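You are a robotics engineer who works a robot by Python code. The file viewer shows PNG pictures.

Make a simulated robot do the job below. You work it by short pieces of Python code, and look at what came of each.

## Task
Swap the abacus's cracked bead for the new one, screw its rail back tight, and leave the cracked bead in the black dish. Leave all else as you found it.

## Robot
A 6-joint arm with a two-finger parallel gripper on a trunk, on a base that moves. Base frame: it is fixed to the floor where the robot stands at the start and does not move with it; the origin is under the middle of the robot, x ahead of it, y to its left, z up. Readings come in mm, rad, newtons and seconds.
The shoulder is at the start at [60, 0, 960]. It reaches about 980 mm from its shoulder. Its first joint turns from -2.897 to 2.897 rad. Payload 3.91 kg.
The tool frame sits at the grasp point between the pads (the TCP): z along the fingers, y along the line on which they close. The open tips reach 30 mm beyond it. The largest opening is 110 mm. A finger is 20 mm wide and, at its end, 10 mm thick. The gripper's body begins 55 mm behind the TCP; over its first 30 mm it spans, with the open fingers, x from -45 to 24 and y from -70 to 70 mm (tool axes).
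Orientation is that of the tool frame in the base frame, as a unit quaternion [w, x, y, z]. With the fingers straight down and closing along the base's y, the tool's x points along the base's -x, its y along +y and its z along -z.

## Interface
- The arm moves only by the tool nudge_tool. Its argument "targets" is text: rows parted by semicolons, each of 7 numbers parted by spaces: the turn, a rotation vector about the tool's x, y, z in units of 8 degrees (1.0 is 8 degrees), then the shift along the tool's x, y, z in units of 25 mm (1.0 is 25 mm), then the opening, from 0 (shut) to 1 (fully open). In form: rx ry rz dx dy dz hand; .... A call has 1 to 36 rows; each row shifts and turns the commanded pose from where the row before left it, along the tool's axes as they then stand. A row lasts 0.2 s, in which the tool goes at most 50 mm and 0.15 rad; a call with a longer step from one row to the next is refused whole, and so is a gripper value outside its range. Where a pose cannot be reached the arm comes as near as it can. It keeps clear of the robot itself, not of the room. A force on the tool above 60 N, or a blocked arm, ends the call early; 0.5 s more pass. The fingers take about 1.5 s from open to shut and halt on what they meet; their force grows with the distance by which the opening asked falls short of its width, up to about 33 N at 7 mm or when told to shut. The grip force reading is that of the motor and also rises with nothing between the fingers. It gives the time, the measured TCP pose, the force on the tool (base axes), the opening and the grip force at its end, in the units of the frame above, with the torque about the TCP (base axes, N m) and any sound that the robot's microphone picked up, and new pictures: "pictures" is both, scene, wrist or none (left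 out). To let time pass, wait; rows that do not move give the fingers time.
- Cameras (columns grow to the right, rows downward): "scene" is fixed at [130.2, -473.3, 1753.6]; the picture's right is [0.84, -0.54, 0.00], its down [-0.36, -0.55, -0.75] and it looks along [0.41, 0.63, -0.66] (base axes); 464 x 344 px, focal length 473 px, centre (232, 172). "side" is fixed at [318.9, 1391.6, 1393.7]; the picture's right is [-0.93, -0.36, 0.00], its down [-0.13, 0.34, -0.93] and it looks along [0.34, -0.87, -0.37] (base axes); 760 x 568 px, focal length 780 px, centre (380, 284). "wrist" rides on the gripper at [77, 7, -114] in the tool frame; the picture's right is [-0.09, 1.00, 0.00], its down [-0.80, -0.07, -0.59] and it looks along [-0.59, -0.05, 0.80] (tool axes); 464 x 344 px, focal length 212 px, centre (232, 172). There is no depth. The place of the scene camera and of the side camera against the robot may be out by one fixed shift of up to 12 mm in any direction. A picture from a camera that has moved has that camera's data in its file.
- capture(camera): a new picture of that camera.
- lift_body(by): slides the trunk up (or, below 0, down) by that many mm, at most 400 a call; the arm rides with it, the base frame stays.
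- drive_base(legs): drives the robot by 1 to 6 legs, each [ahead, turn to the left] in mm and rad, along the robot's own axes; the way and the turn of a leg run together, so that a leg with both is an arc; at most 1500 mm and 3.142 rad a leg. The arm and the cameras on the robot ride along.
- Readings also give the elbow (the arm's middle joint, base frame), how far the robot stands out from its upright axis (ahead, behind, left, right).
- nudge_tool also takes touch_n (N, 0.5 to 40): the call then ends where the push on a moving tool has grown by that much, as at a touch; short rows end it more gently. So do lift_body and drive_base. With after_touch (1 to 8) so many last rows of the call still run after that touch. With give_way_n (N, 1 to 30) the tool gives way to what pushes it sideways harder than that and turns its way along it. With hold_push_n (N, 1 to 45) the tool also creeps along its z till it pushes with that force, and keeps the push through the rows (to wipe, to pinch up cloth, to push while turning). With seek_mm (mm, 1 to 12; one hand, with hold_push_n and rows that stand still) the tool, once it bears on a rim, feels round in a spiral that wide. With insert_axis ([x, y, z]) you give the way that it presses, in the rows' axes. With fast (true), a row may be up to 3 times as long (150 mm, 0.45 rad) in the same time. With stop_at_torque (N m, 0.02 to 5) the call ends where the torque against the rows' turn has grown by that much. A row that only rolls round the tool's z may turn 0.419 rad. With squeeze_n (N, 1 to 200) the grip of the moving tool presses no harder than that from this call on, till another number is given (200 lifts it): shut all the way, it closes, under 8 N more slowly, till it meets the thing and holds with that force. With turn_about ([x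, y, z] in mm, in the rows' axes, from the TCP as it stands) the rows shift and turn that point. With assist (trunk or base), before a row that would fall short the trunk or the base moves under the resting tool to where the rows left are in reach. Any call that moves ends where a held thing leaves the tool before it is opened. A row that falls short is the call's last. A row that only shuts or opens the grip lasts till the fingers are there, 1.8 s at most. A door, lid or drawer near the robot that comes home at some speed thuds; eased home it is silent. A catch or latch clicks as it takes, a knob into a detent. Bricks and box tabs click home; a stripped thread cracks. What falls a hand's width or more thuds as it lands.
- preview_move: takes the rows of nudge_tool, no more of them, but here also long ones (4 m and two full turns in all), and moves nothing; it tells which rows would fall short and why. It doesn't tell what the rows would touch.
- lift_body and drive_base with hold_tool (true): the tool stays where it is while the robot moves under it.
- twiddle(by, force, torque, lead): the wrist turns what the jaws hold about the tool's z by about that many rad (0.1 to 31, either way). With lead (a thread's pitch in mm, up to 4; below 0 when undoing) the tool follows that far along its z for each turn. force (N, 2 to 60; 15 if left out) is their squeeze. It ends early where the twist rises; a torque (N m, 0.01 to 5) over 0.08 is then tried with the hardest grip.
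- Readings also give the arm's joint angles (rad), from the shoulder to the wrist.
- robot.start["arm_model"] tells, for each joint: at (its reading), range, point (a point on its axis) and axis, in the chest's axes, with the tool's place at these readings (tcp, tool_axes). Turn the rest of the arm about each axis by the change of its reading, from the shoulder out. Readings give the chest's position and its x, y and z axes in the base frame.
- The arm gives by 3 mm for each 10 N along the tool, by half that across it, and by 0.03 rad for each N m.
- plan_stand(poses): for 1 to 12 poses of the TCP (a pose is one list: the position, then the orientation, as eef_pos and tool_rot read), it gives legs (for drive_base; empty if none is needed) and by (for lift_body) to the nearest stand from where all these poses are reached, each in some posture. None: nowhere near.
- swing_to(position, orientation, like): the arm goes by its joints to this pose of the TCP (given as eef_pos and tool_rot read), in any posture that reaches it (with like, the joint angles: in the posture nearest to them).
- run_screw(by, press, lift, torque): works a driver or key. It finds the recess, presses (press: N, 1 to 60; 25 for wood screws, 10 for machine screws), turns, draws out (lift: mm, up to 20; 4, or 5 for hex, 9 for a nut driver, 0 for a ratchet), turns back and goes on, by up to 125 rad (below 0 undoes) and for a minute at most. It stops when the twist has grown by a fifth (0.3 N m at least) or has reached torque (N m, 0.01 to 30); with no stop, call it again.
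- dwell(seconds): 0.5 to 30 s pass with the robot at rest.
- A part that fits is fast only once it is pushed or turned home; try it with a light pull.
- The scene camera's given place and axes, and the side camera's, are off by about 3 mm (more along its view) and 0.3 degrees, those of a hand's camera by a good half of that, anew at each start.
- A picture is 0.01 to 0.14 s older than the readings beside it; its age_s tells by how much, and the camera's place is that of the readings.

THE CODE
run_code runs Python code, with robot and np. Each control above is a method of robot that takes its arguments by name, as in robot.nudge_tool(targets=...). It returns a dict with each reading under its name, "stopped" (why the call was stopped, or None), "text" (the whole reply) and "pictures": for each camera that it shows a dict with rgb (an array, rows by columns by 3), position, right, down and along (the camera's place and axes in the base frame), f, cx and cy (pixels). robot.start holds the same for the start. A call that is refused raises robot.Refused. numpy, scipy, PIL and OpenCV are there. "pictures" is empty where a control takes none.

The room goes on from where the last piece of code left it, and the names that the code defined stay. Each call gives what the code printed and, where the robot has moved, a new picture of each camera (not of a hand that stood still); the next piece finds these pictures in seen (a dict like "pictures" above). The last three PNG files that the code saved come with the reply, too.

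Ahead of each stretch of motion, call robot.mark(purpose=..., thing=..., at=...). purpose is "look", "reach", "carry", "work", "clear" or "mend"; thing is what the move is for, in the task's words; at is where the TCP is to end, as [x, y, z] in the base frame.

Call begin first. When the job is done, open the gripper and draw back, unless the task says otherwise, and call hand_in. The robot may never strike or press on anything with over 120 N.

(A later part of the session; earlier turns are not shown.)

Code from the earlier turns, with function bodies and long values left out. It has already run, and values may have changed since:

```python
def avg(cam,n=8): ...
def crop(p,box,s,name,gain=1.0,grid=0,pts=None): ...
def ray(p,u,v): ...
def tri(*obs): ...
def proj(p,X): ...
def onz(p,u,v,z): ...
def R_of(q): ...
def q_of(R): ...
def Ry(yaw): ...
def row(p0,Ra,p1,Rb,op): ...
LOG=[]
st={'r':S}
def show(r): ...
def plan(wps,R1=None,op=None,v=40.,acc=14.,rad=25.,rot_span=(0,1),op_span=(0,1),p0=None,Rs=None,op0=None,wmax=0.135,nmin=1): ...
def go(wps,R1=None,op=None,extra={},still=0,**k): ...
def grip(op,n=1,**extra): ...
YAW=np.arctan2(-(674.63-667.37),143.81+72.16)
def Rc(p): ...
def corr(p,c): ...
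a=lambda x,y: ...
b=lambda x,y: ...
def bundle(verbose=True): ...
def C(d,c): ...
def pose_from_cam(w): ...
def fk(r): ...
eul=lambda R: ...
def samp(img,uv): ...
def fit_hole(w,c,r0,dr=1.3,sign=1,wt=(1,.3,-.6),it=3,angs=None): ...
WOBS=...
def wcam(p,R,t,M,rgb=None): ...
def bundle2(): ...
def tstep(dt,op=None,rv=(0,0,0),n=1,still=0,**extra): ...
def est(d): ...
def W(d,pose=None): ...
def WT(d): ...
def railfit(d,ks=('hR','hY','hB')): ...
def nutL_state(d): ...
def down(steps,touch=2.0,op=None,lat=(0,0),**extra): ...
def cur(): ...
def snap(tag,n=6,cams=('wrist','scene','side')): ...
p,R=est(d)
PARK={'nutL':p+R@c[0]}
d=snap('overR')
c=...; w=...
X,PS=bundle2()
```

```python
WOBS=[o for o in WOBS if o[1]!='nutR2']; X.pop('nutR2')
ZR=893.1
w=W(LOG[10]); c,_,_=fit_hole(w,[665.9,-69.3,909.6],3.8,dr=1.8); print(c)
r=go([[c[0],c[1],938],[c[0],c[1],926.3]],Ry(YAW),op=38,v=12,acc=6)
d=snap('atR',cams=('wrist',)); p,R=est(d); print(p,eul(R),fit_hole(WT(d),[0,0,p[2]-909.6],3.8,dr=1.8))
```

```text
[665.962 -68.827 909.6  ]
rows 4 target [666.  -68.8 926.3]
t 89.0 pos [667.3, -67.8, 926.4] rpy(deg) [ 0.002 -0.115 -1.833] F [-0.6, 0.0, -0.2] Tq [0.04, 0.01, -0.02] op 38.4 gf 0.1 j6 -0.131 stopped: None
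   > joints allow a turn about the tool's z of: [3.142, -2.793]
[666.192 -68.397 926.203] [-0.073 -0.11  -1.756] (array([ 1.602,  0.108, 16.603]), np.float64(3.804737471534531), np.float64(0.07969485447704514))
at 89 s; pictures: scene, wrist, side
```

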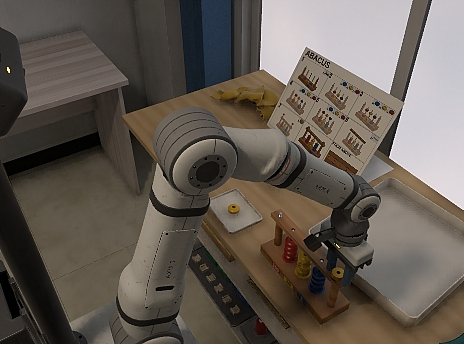

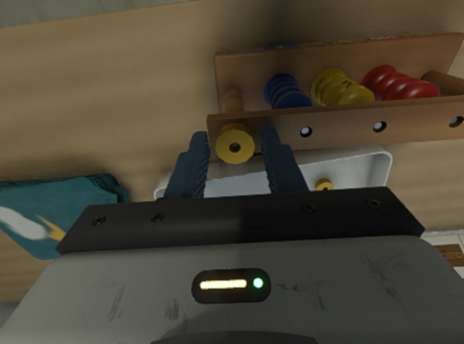

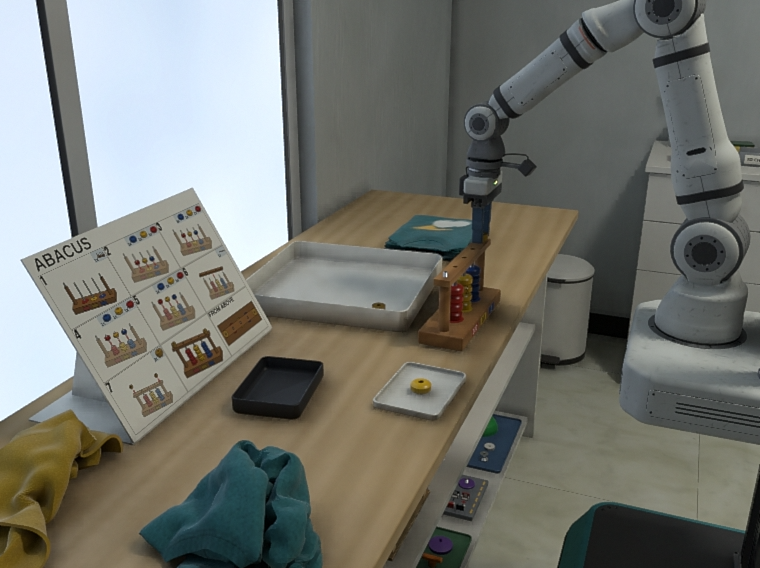

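```python
tstep([1.2,0.1,0],op=35)
d=snap('atR2',cams=('wrist',)); p,R=est(d); print(p,eul(R),fit_hole(WT(d),[0,0,p[2]-909.6],3.8,dr=1.8))
robot.mark(purpose='work',thing='right nut of the abacus rail',at=[666,-69,936])
r=show(robot.twiddle(by=-31,force=20,torque=0.25,lead=-1.25))
d=snap('twR'); p,R=est(d); print(p,eul(R),fit_hole(WT(d),[0,0,18],3.8,dr=1.8))
crop(d['wrist'],(170,90,300,180),10,'a.png',1.8,10)
crop(d['side'],(435,200,515,300),11,'c.png',1.6,10)
```

```text
t 89.6 pos [665.5, -67.8, 925.6] rpy(deg) [ 0.002 -0.115 -1.833] F [0.4, -0.1, -0.3] Tq [0.0, 0.03, -0.02] op 35.6 gf 0.1 j6 -0.129 stopped: None
   > joints allow a turn about the tool's z of: [3.142, -2.793]
[665.553 -67.869 926.063] [-0.056 -0.145 -1.773] (array([ 0.476, -0.53 , 16.463]), np.float64(3.8517222641999806), np.float64(0.13219468721733194))
t 148.7 pos [667.7, -67.7, 936.9] rpy(deg) [ -0.107  -0.041 138.312] F [-0.5, 0.5, -0.8] Tq [0.0, 0.04, 0.02] op 27.2 gf 18.4 j6 -2.576 stopped: it has come off its thread and is still held
   > fingers rolled: -27.576
   > strokes: 10
   > stopped: it has come off its thread and is still held
[667.67  -67.914 936.607] [ -0.036  -0.013 138.342] (array([-0.434,  0.025, 18.   ]), np.float64(3.8339325769408146), np.float64(0.06870240637984965))
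at 149 s; pictures: scene, wrist, side, a.png, c.png
```

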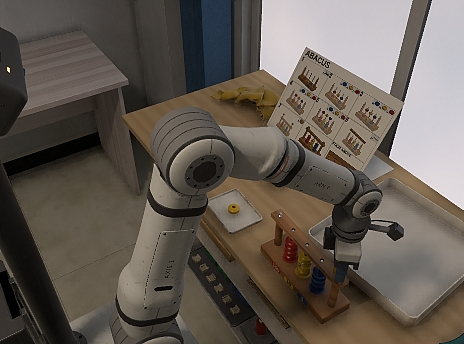

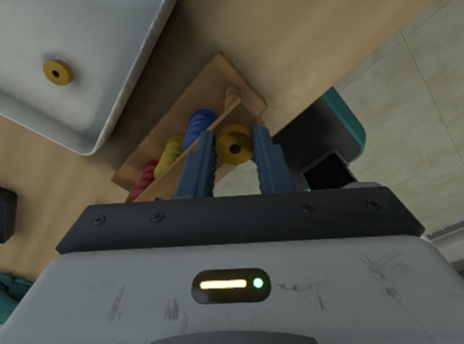

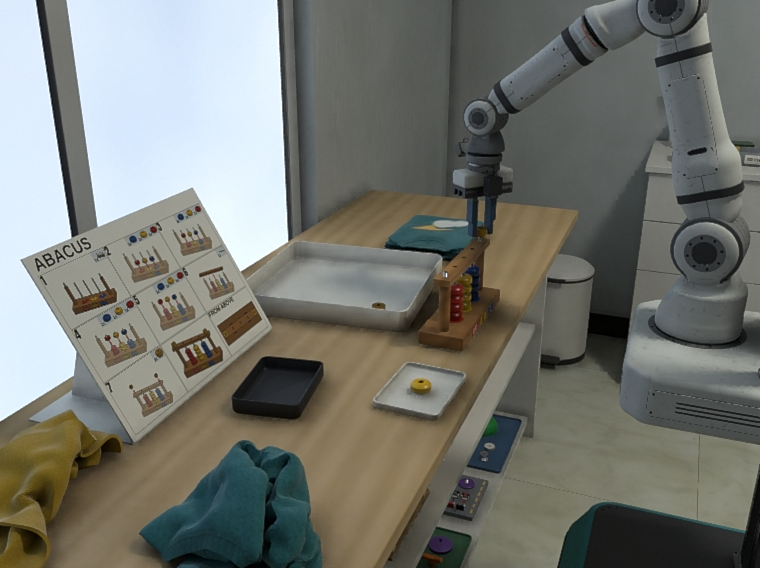

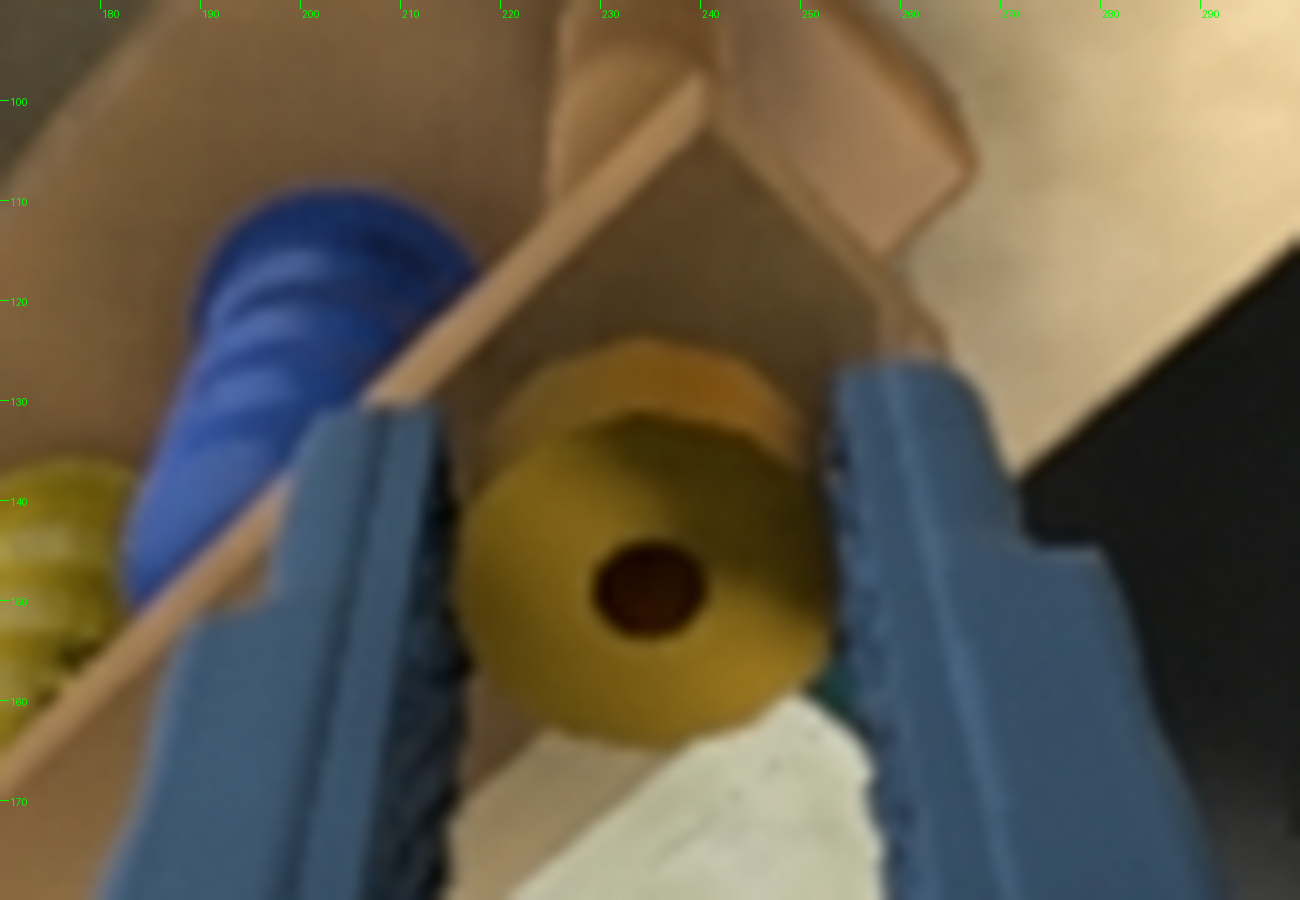

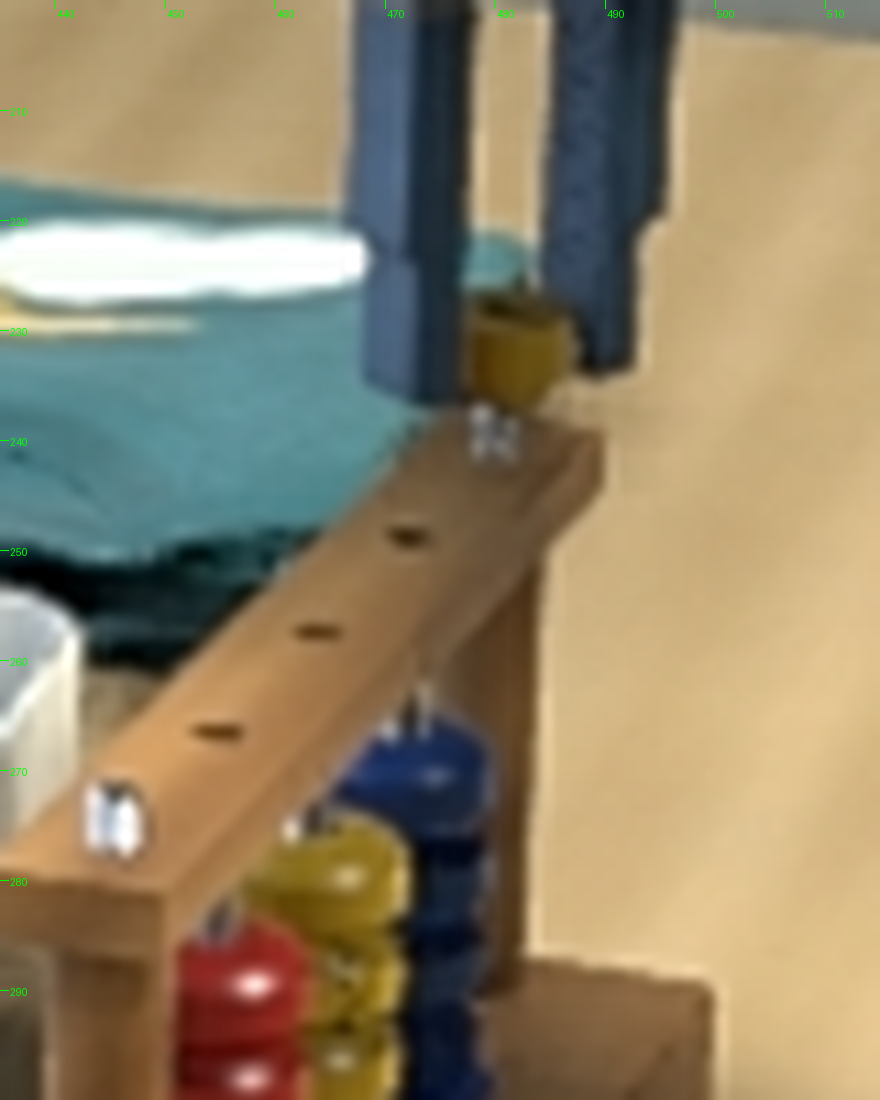

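```python
robot.mark(purpose='carry',thing='right nut, to the big tray',at=[842,-75,797])
st['op']=0
RX=Ry(np.pi/2+YAW)
r=go([[667.6,-67.9,975],[842,-75,950],[842,-75,803]],RX,op=0,rad=[22,60],rot_span=(0.08,0.85),extra={'squeeze_n':20})
r=down([2]+[1.2]*8)
d=snap('nutR_touch',cams=('wrist',)); p,R=est(d); c=fit_hole(WT(d),[0,0,18.0],3.8,dr=1.6); print(p,c)
```

```text
rows 12 target [842 -75 803]
t 151.6 pos [842.2, -74.2, 803.5] rpy(deg) [ 0.16   0.165 88.217] F [0.1, -0.9, -0.1] Tq [0.01, 0.0, -0.01] op 27.2 gf 18.2 j6 -1.663 stopped: None
   > joints allow a turn about the tool's z of: [4.538, -1.222]
t 153.7 pos [841.4, -75.7, 796.6] rpy(deg) [ 0.16   0.164 88.38 ] F [0.1, -0.5, 0.7] Tq [0.0, -0.01, 0.03] op 27.2 gf 18.6 j6 -1.665 stopped: stopped in row 8: the force on the tool changed by as much as was asked; the commanded pose now lies on the row's line, as far along as the tool got
   > joints allow a turn about the tool's z of: [4.538, -1.222]
   > stopped in row 8: the force on the tool changed by as much as was asked; the commanded pose now lies on the row's line, as far along as the tool got
[841.442 -75.384 796.432] (array([-0.372, -0.055, 18.   ]), np.float64(3.966381850576563), np.float64(0.06219355874684077))
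at 154 s; pictures: scene, wrist, side
```

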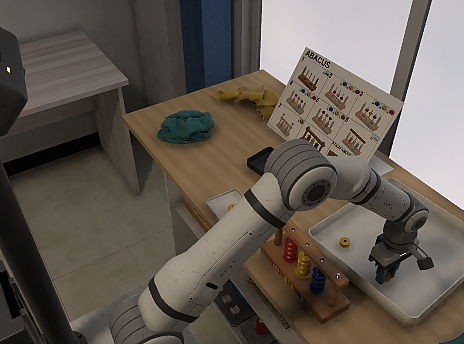

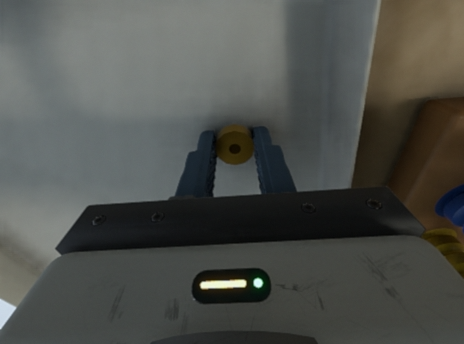

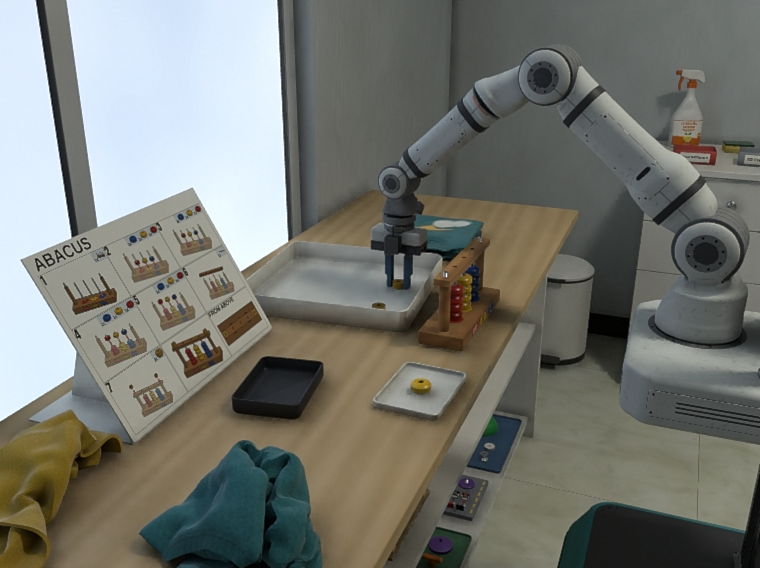

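```python
PARK['nutR']=p+R@c[0]
robot.mark(purpose='clear',thing='right nut',at=[842,-75,797])
grip(50)
robot.mark(purpose='reach',thing='abacus rail',at=[671,40,913])
r=go([[841.5,-75.3,975],[670.8,39.7,985],[670.8,39.7,945]],RX,rad=[70,25])
d=snap('overRail'); print(est(d)[0],eul(est(d)[1]))
crop(d['wrist'],(130,0,340,200),6,'a.png',1.6,20)
crop(d['side'],(415,200,515,320),9,'c.png',1.6,10)
```

```text
t 154.4 pos [841.5, -75.7, 796.2] rpy(deg) [ 0.16   0.164 88.38 ] F [-0.5, 0.5, -0.8] Tq [0.0, -0.01, -0.03] op 50.4 gf 0.0 j6 -1.665 stopped: None
   > mean force: [0.13, -0.18, 0.17]
   > joints allow a turn about the tool's z of: [4.538, -1.222]
rows 13 target [670.8  39.7 945. ]
t 157.5 pos [671.4, 39.7, 945.6] rpy(deg) [ 0.16   0.165 88.217] F [-0.5, 0.0, -0.5] Tq [-0.03, -0.01, -0.02] op 50.4 gf 0.1 j6 -1.445 stopped: None
   > joints allow a turn about the tool's z of: [4.363, -1.571]
[670.446  39.372 944.88 ] [ 0.16   0.12  88.257]
at 157 s; pictures: scene, wrist, side, a.png, c.png
```

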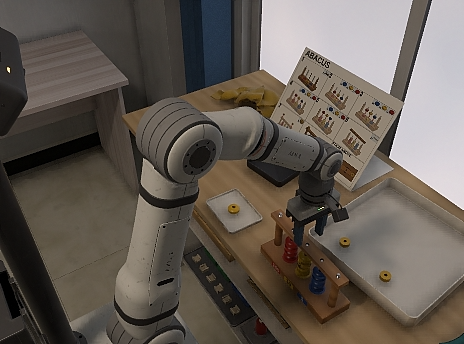

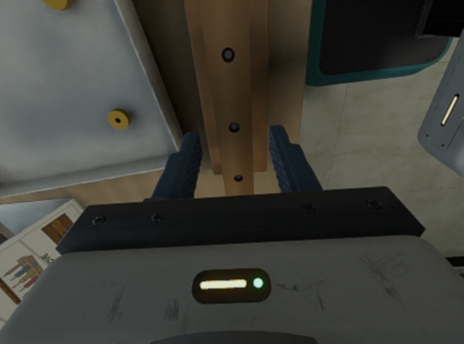

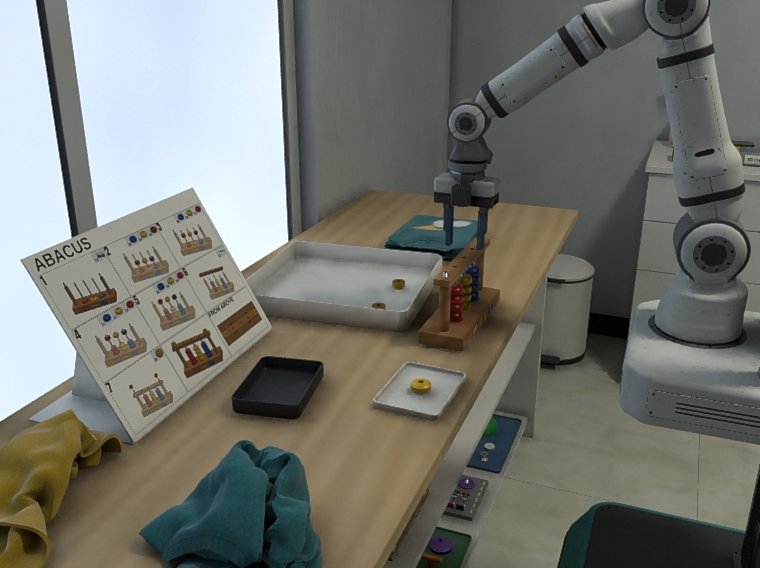

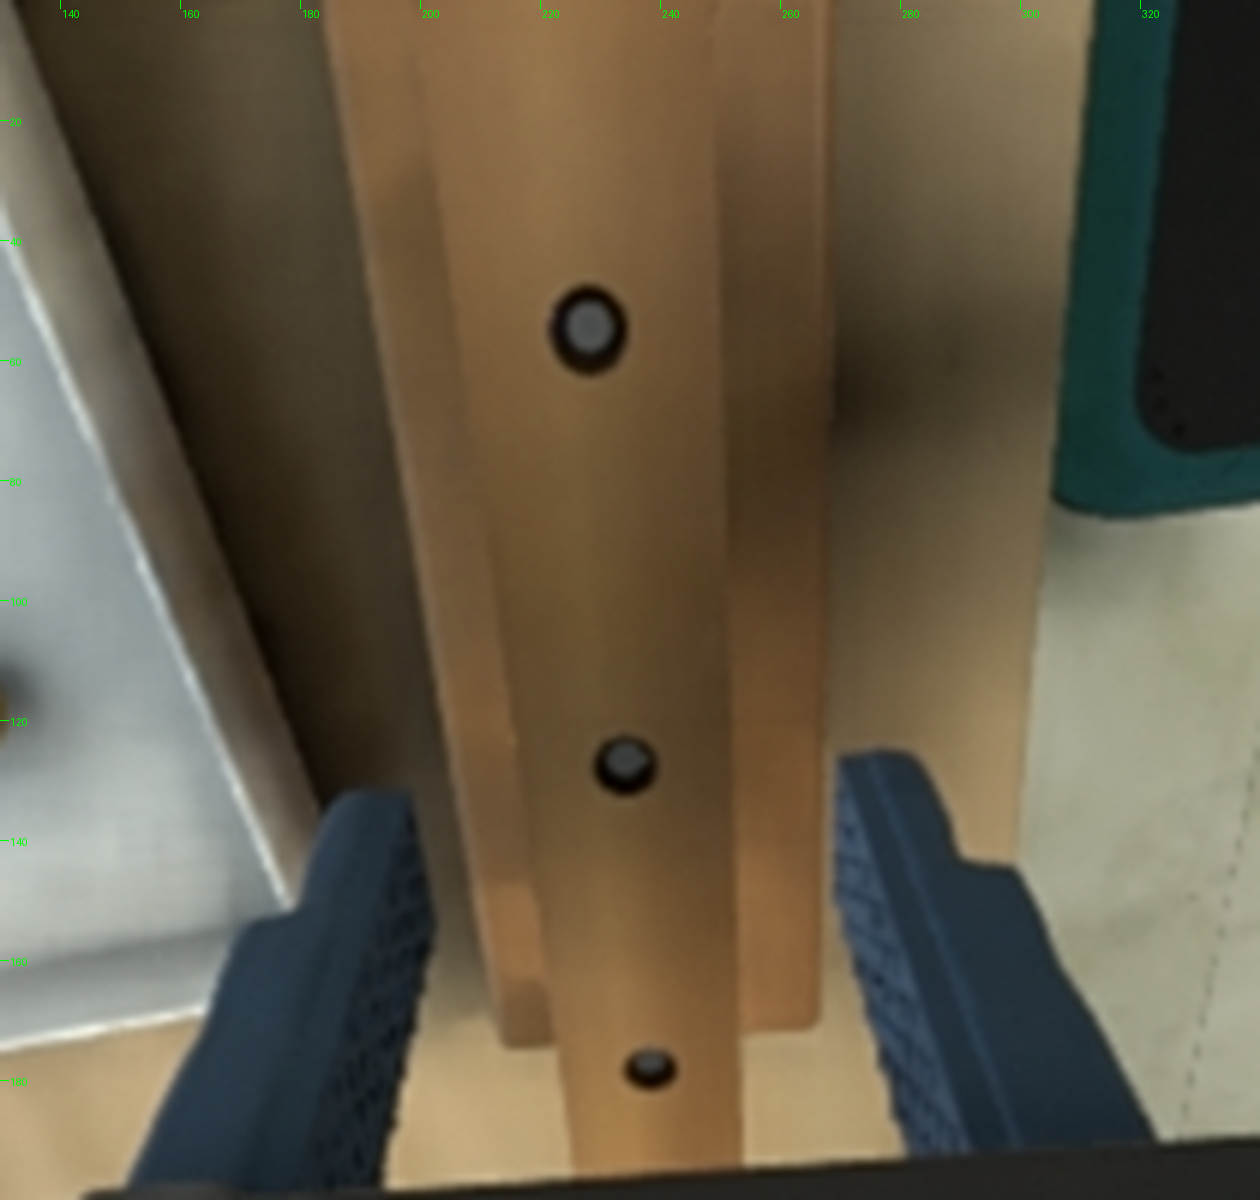

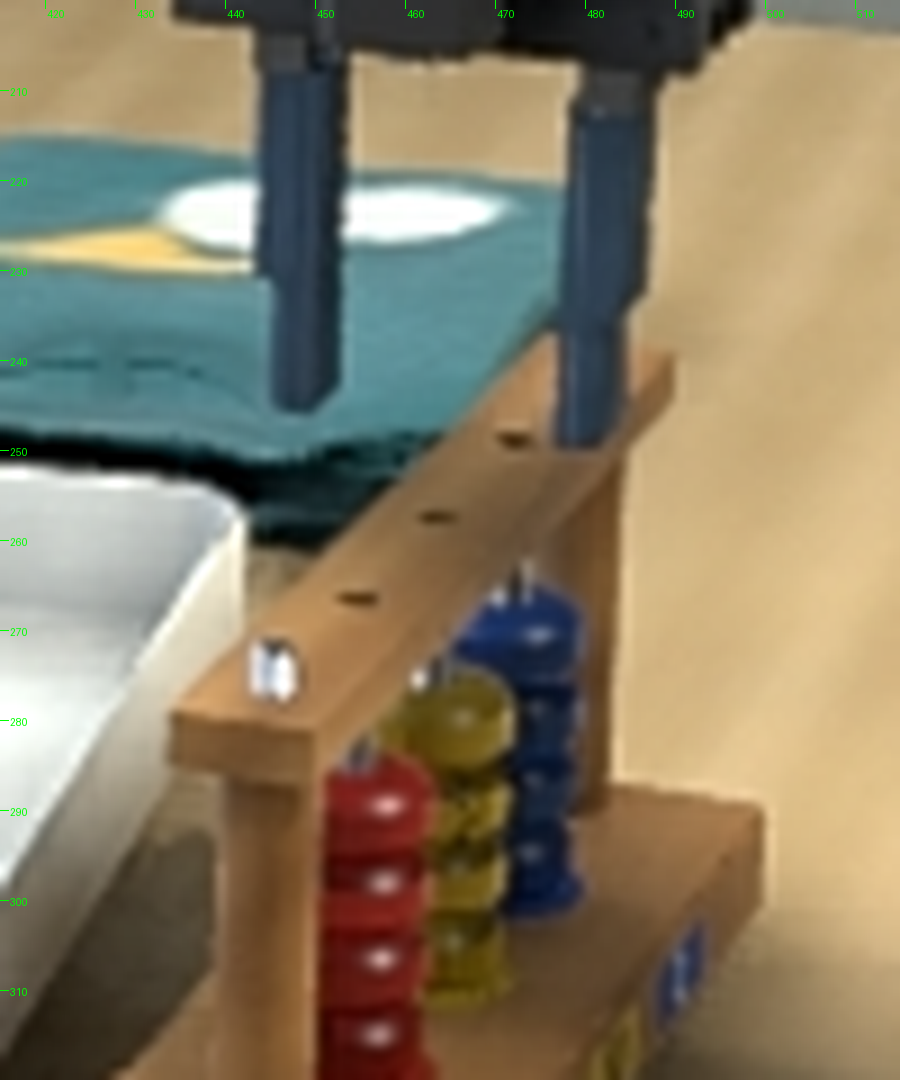

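```python
d=LOG[-1]; w=W(d); o={}
for k,g in (('hR',[672.3,93.7]),('hY',[670.7,39.7]),('hB',[669,-14.3])):
    c,rr,e=fit_hole(w,g+[ZR],4.5,dr=1.0,wt=(1,.2,-1),it=5); o[k]=c; print(k,c,rr,e)
ctr=(o['hR']+o['hY']+o['hB'])/3; v=o['hR']-o['hB']; YAW=np.arctan2(-v[0],v[1]); print(ctr,np.degrees(YAW),np.linalg.norm(v))
sd=C(d,'side')
# rail end face, near corner: top and bottom
for uv in ((415+316/9,200+737/9),(415+316/9,200+786/9),(415+171/9,200+712/9),(415+171/9,200+763/9),(415+274/9,200+646/9)):
    oo,dd=ray(sd,*uv); print(oo+dd*(166.5-oo[1])/dd[1],oo+dd*(147.5-oo[1])/dd[1])
# beads' highlight heights on red rod
for vv in (805,882,959,1035):
    oo,dd=ray(sd,415+383/9,200+vv/9); print(oo+dd*(105-oo[1])/dd[1])
```

```text
hR [672.394  92.336 893.1  ] 3.926887835782054 0.10462148303967933
hY [670.434  38.711 893.1  ] 4.179625802780865 0.08598023765209994
hB [668.858 -14.627 893.1  ] 4.357314678442883 0.07601670855042389
[670.562  38.807 893.1  ] -1.8929759182195751 107.02097545788268
[660.183 166.5   891.136] [665.5   147.5   883.441]
[659.815 166.5   880.984] [665.126 147.5   873.132]
[689.554 166.5   892.151] [695.327 147.5   884.473]
[689.249 166.5   881.513] [695.018 147.5   873.669]
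[669.236 166.5   908.69 ] [674.693 147.5   901.269]
[662.797 105.    853.492]
[662.127 105.    836.661]
[661.452 105.    819.689]
[660.78  105.    802.797]
at 157 s; pictures: none, as the robot has not moved
```

```python
ZR=892.4
YAW=np.radians(-1.85); RX=Ry(np.pi/2+YAW)
r=go([[670.6,39.3,912.6]],RX,op=44,v=14,acc=7)
def holes_tool(d,z,xs=(54.1,0),r0=4.5):
    w=WT(d); out=[]
    for x in xs:
        c,rr,e=fit_hole(w,[x,0,z],r0,dr=1.2,wt=(1,.2,-1),it=5); out.append(c); print('   hole',c,round(rr,2),round(e,2))
    return out
d=snap('atRail',cams=('wrist',)); p,R=est(d); print(p,eul(R)); h=holes_tool(d,p[2]-ZR)
```

```text
rows 5 target [670.6  39.3 912.6]
t 158.9 pos [671.5, 40.1, 913.2] rpy(deg) [ 0.083 -0.08  87.893] F [0.1, 0.1, -0.6] Tq [0.0, 0.02, 0.0] op 44.0 gf 0.1 j6 -1.445 stopped: None
   > joints allow a turn about the tool's z of: [4.363, -1.571]
[670.59   39.979 912.517] [ 0.034 -0.092 87.99 ]
   hole [54.678  0.372 20.117] 4.46 0.11
   hole [ 1.028  0.48  20.117] 4.31 0.11
at 159 s; pictures: scene, wrist, side
```

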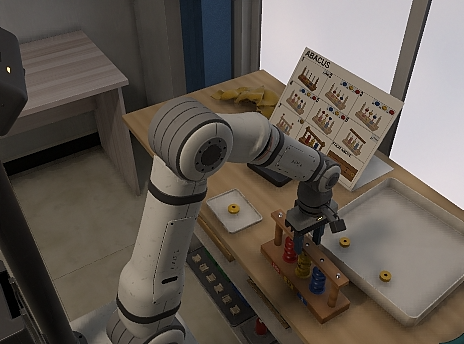

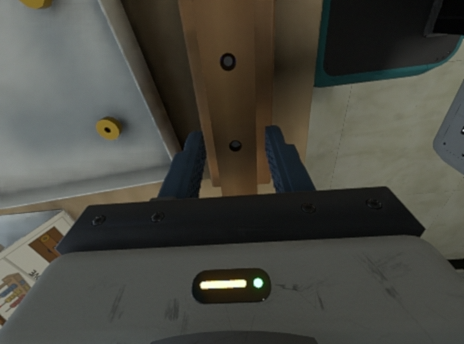

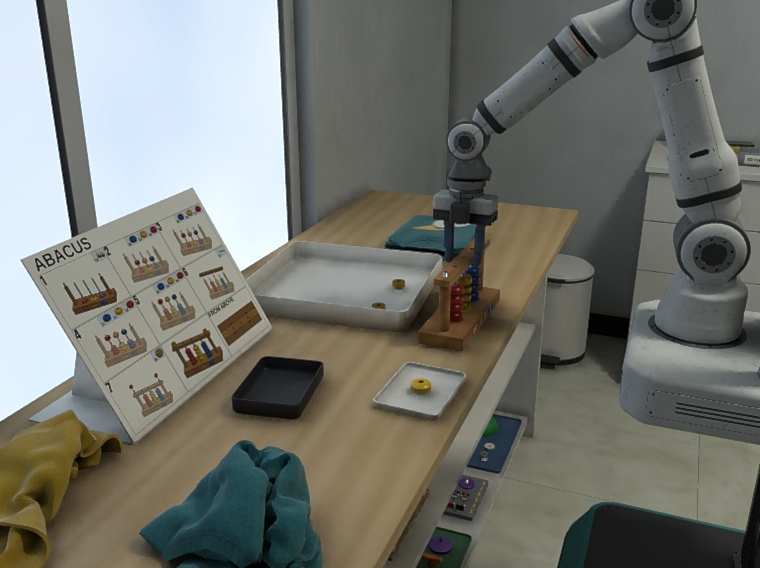

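```python
grip(0,squeeze_n=25)
d=snap('railGrip'); p,R=est(d); print(p,eul(R)); h=holes_tool(d,p[2]-ZR); RAILGRIP=d
robot.mark(purpose='carry',thing='abacus rail, to the big tray',at=[920,-30,796])
r=down([-2,-3,-4,-5,-5,-5,-5,-4],touch=4)
d=snap('railUp'); p,R=est(d); print(p,eul(R)); h=holes_tool(d,20.1)
crop(d['side'],(415,200,515,320),9,'c.png',1.6,10)
crop(d['scene'],(255,190,360,330),8,'a.png',1.5,10)
```

```text
t 160.1 pos [671.6, 40.1, 912.8] rpy(deg) [ 0.083 -0.08  87.893] F [-0.4, 0.2, 1.2] Tq [-0.04, 0.01, 0.01] op 29.5 gf 22.6 j6 -1.445 stopped: None
   > mean force: [-0.21, 0.01, 0.06]
   > joints allow a turn about the tool's z of: [4.363, -1.571]
[670.742  39.982 912.124] [ 0.038 -0.09  87.988]
   hole [54.555 -0.187 19.724] 4.47 0.08
   hole [ 0.804 -0.023 19.724] 4.35 0.11
t 162.1 pos [671.6, 41.4, 945.3] rpy(deg) [ 0.083 -0.08  87.893] F [0.6, 0.3, -0.4] Tq [0.02, 0.02, 0.01] op 29.5 gf 23.1 j6 -1.445 stopped: None
   > joints allow a turn about the tool's z of: [4.363, -1.571]
[670.803  40.81  945.403] [ 0.046 -0.12  87.977]
   hole [55.534  0.034 20.1  ] 3.92 0.27
   hole [-0.709 -0.243 20.1  ] 3.69 0.64
at 162 s; pictures: scene, wrist, side, c.png, a.png
```

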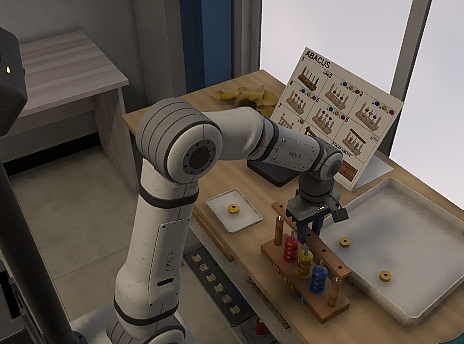

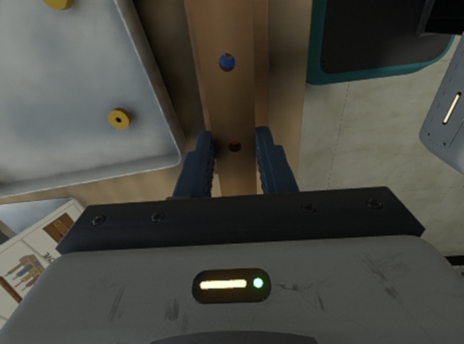

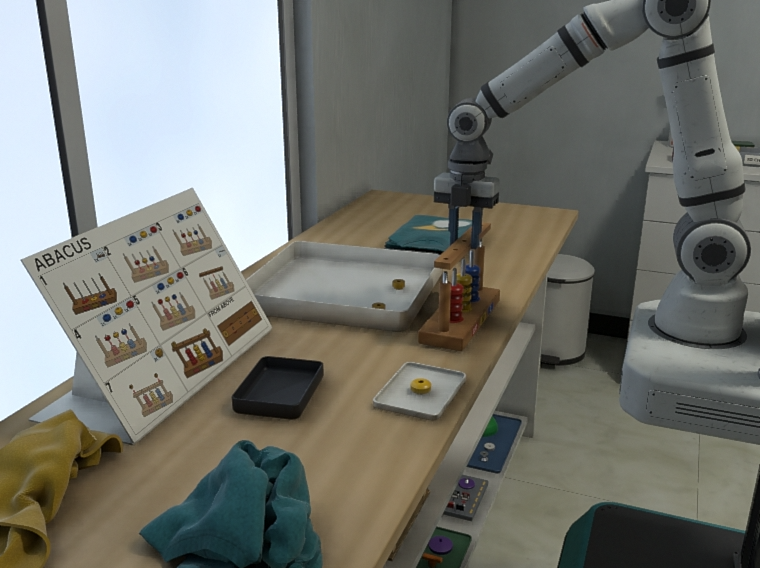

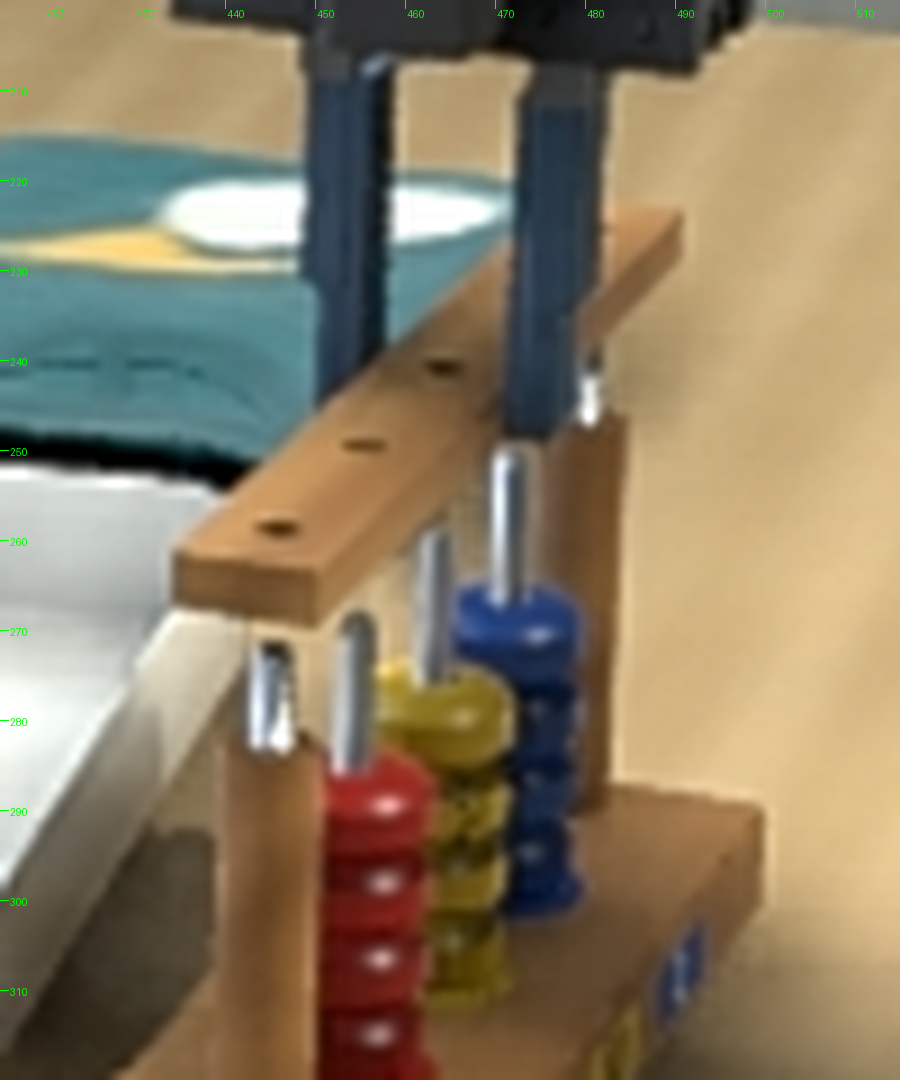

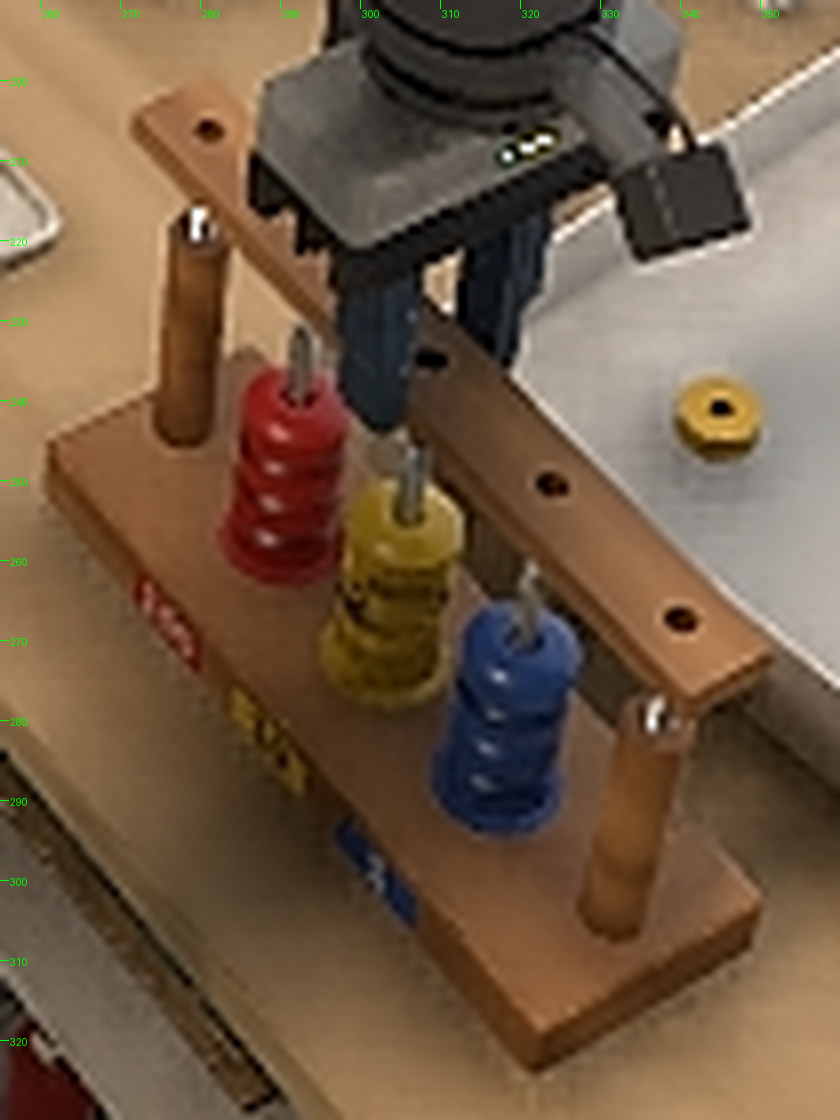

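```python
sc=C(LOG[-1],'scene'); print([onz(sc,*uv,803) for uv in ((309,232),(414,319),(391,178),(463,275))])
r=go([[700,35,960],[920,-28,930],[920,-28,800]],RX,rad=[25,70],v=36,acc=10)
r=down([2]+[1.2]*9)
d=snap('railSet'); p,R=est(d); print(p,eul(R))
crop(d['wrist'],(130,0,340,200),6,'a.png',1.6,20)
```

```text
[array([759.267, 123.718, 803.   ]), array([ 787.546, -205.091,  803.   ]), array([1104.191,  154.377,  803.   ]), array([ 981.775, -188.927,  803.   ])]
rows 14 target [920 -28 800]
t 165.5 pos [920.7, -30.2, 801.2] rpy(deg) [-0.483 -0.17  88.056] F [0.3, 0.0, 0.2] Tq [-0.02, 0.02, 0.02] op 29.5 gf 22.8 j6 -1.583 stopped: None
   > joints allow a turn about the tool's z of: [4.538, -1.396]
t 167.6 pos [920.0, -29.6, 795.0] rpy(deg) [-0.483 -0.17  88.056] F [-0.4, 0.3, -0.1] Tq [0.15, 0.02, 0.03] op 29.5 gf 22.9 j6 -1.581 stopped: stopped in row 8: the force on the tool changed by as much as was asked; the commanded pose now lies on the row's line, as far along as the tool got
   > joints allow a turn about the tool's z of: [4.538, -1.396]
   > stopped in row 8: the force on the tool changed by as much as was asked; the commanded pose now lies on the row's line, as far along as the tool got
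[919.9   -29.47  794.815] [-0.453 -0.151 87.98 ]
at 168 s; pictures: scene, wrist, side, a.png
```

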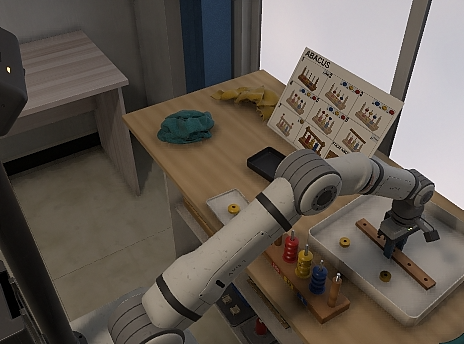

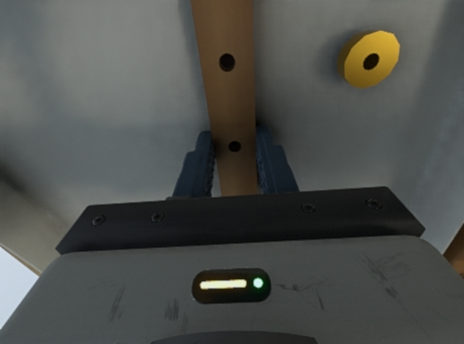

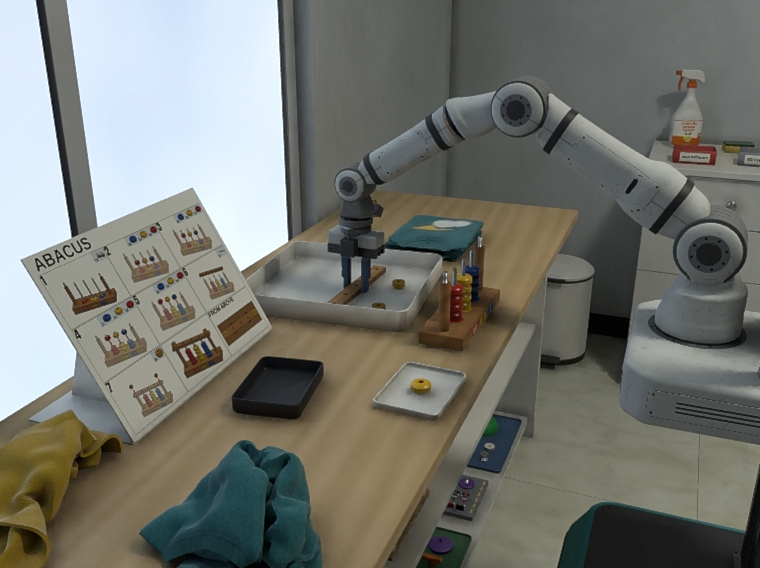

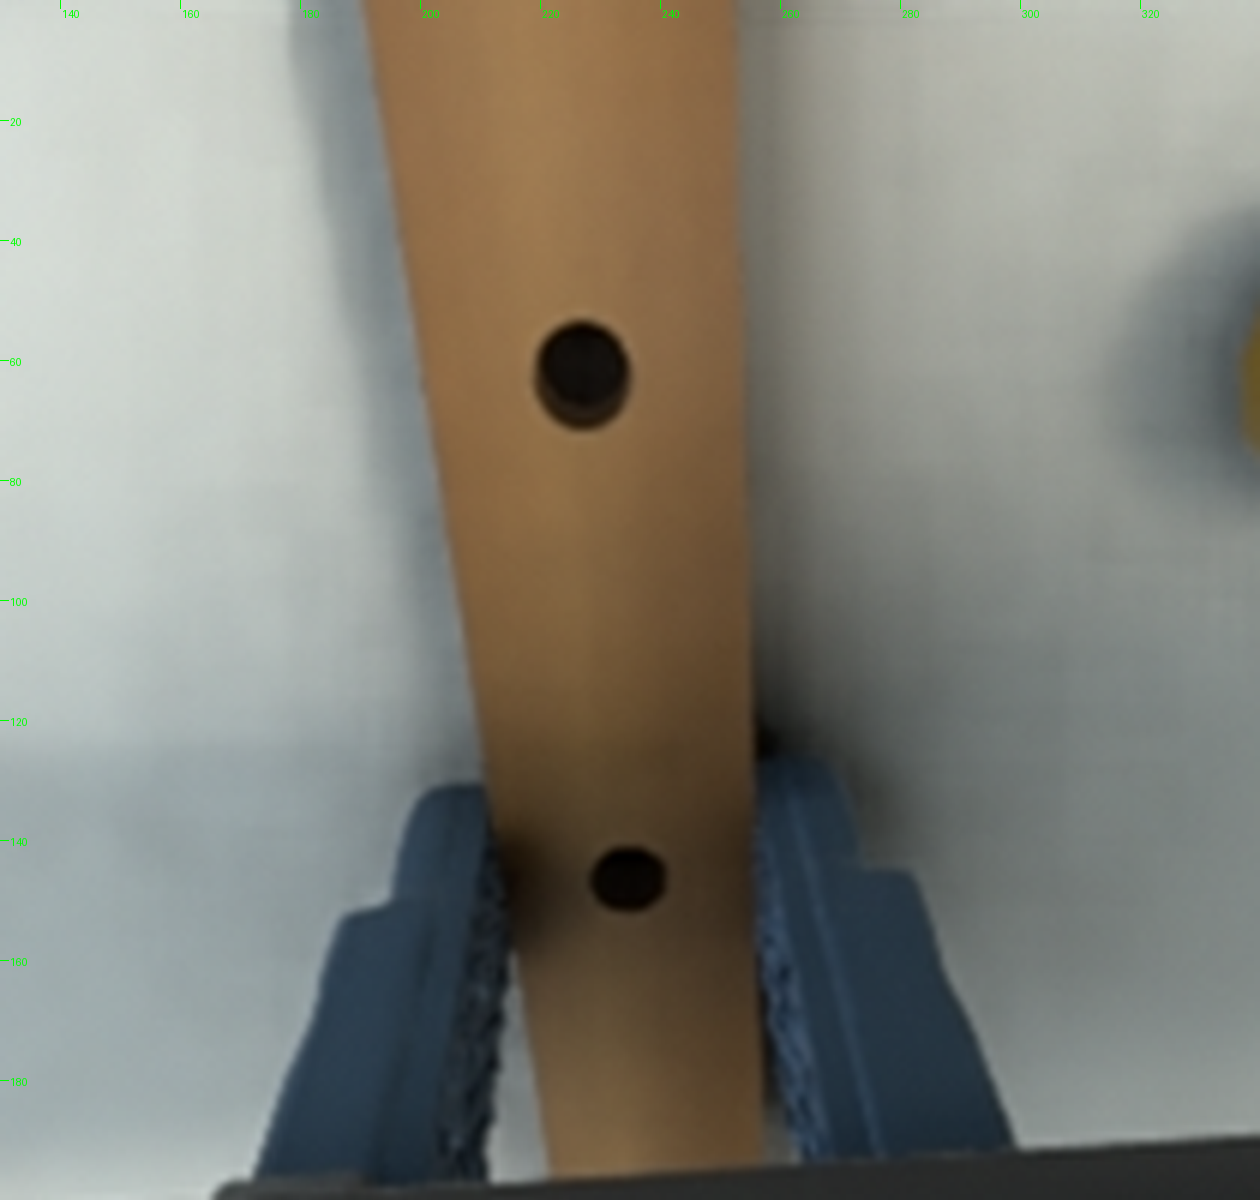

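```python
h=holes_tool(LOG[-1],20.0)
robot.mark(purpose='clear',thing='abacus rail',at=[920,-29,795])
grip(48)
d=snap('railFree',cams=('wrist',)); p,R=est(d); h=holes_tool(d,21.0); PARK['rail']=p+R@h[1]; print(PARK)
robot.mark(purpose='reach',thing='top yellow bead',at=[670.5,39.3,870])
r=go([[920,-29,965],[670.5,39.3,980],[670.5,39.3,925]],RX,rad=[80,35])
d=snap('overY'); p,R=est(d); print(p,eul(R))
crop(d['wrist'],(130,0,340,200),6,'a.png',1.6,20)
crop(d['side'],(415,220,515,340),9,'c.png',1.6,10)
```

```text
hole [54.426 -0.14  20.   ] 4.49 0.07
   hole [ 0.236 -0.091 20.   ] 4.24 0.15
t 168.4 pos [920.2, -29.6, 794.5] rpy(deg) [-0.483 -0.17  88.056] F [0.2, 1.0, 0.8] Tq [0.0, -0.01, 0.02] op 47.3 gf 0.1 j6 -1.581 stopped: None
   > mean force: [-0.1, 0.64, 0.16]
   > joints allow a turn about the tool's z of: [4.538, -1.396]
   hole [54.285  0.005 21.   ] 4.57 0.04
   hole [-0.459  0.108 21.   ] 4.27 0.11
{'nutL': array([834.016,  62.129, 778.482]), 'nutR': array([841.462, -75.049, 778.431]), 'rail': array([920.444, -28.972, 773.679])}
rows 14 target [670.5  39.3 925. ]
t 171.5 pos [669.2, 39.3, 926.3] rpy(deg) [ 0.08   0.083 87.893] F [0.1, -0.2, 0.1] Tq [0.03, 0.01, -0.03] op 47.3 gf 0.0 j6 -1.442 stopped: None
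   > joints allow a turn about the tool's z of: [4.363, -1.571]
[669.314  39.148 926.369] [ 0.02   0.046 87.915]
at 172 s; pictures: scene, wrist, side, a.png, c.png
```

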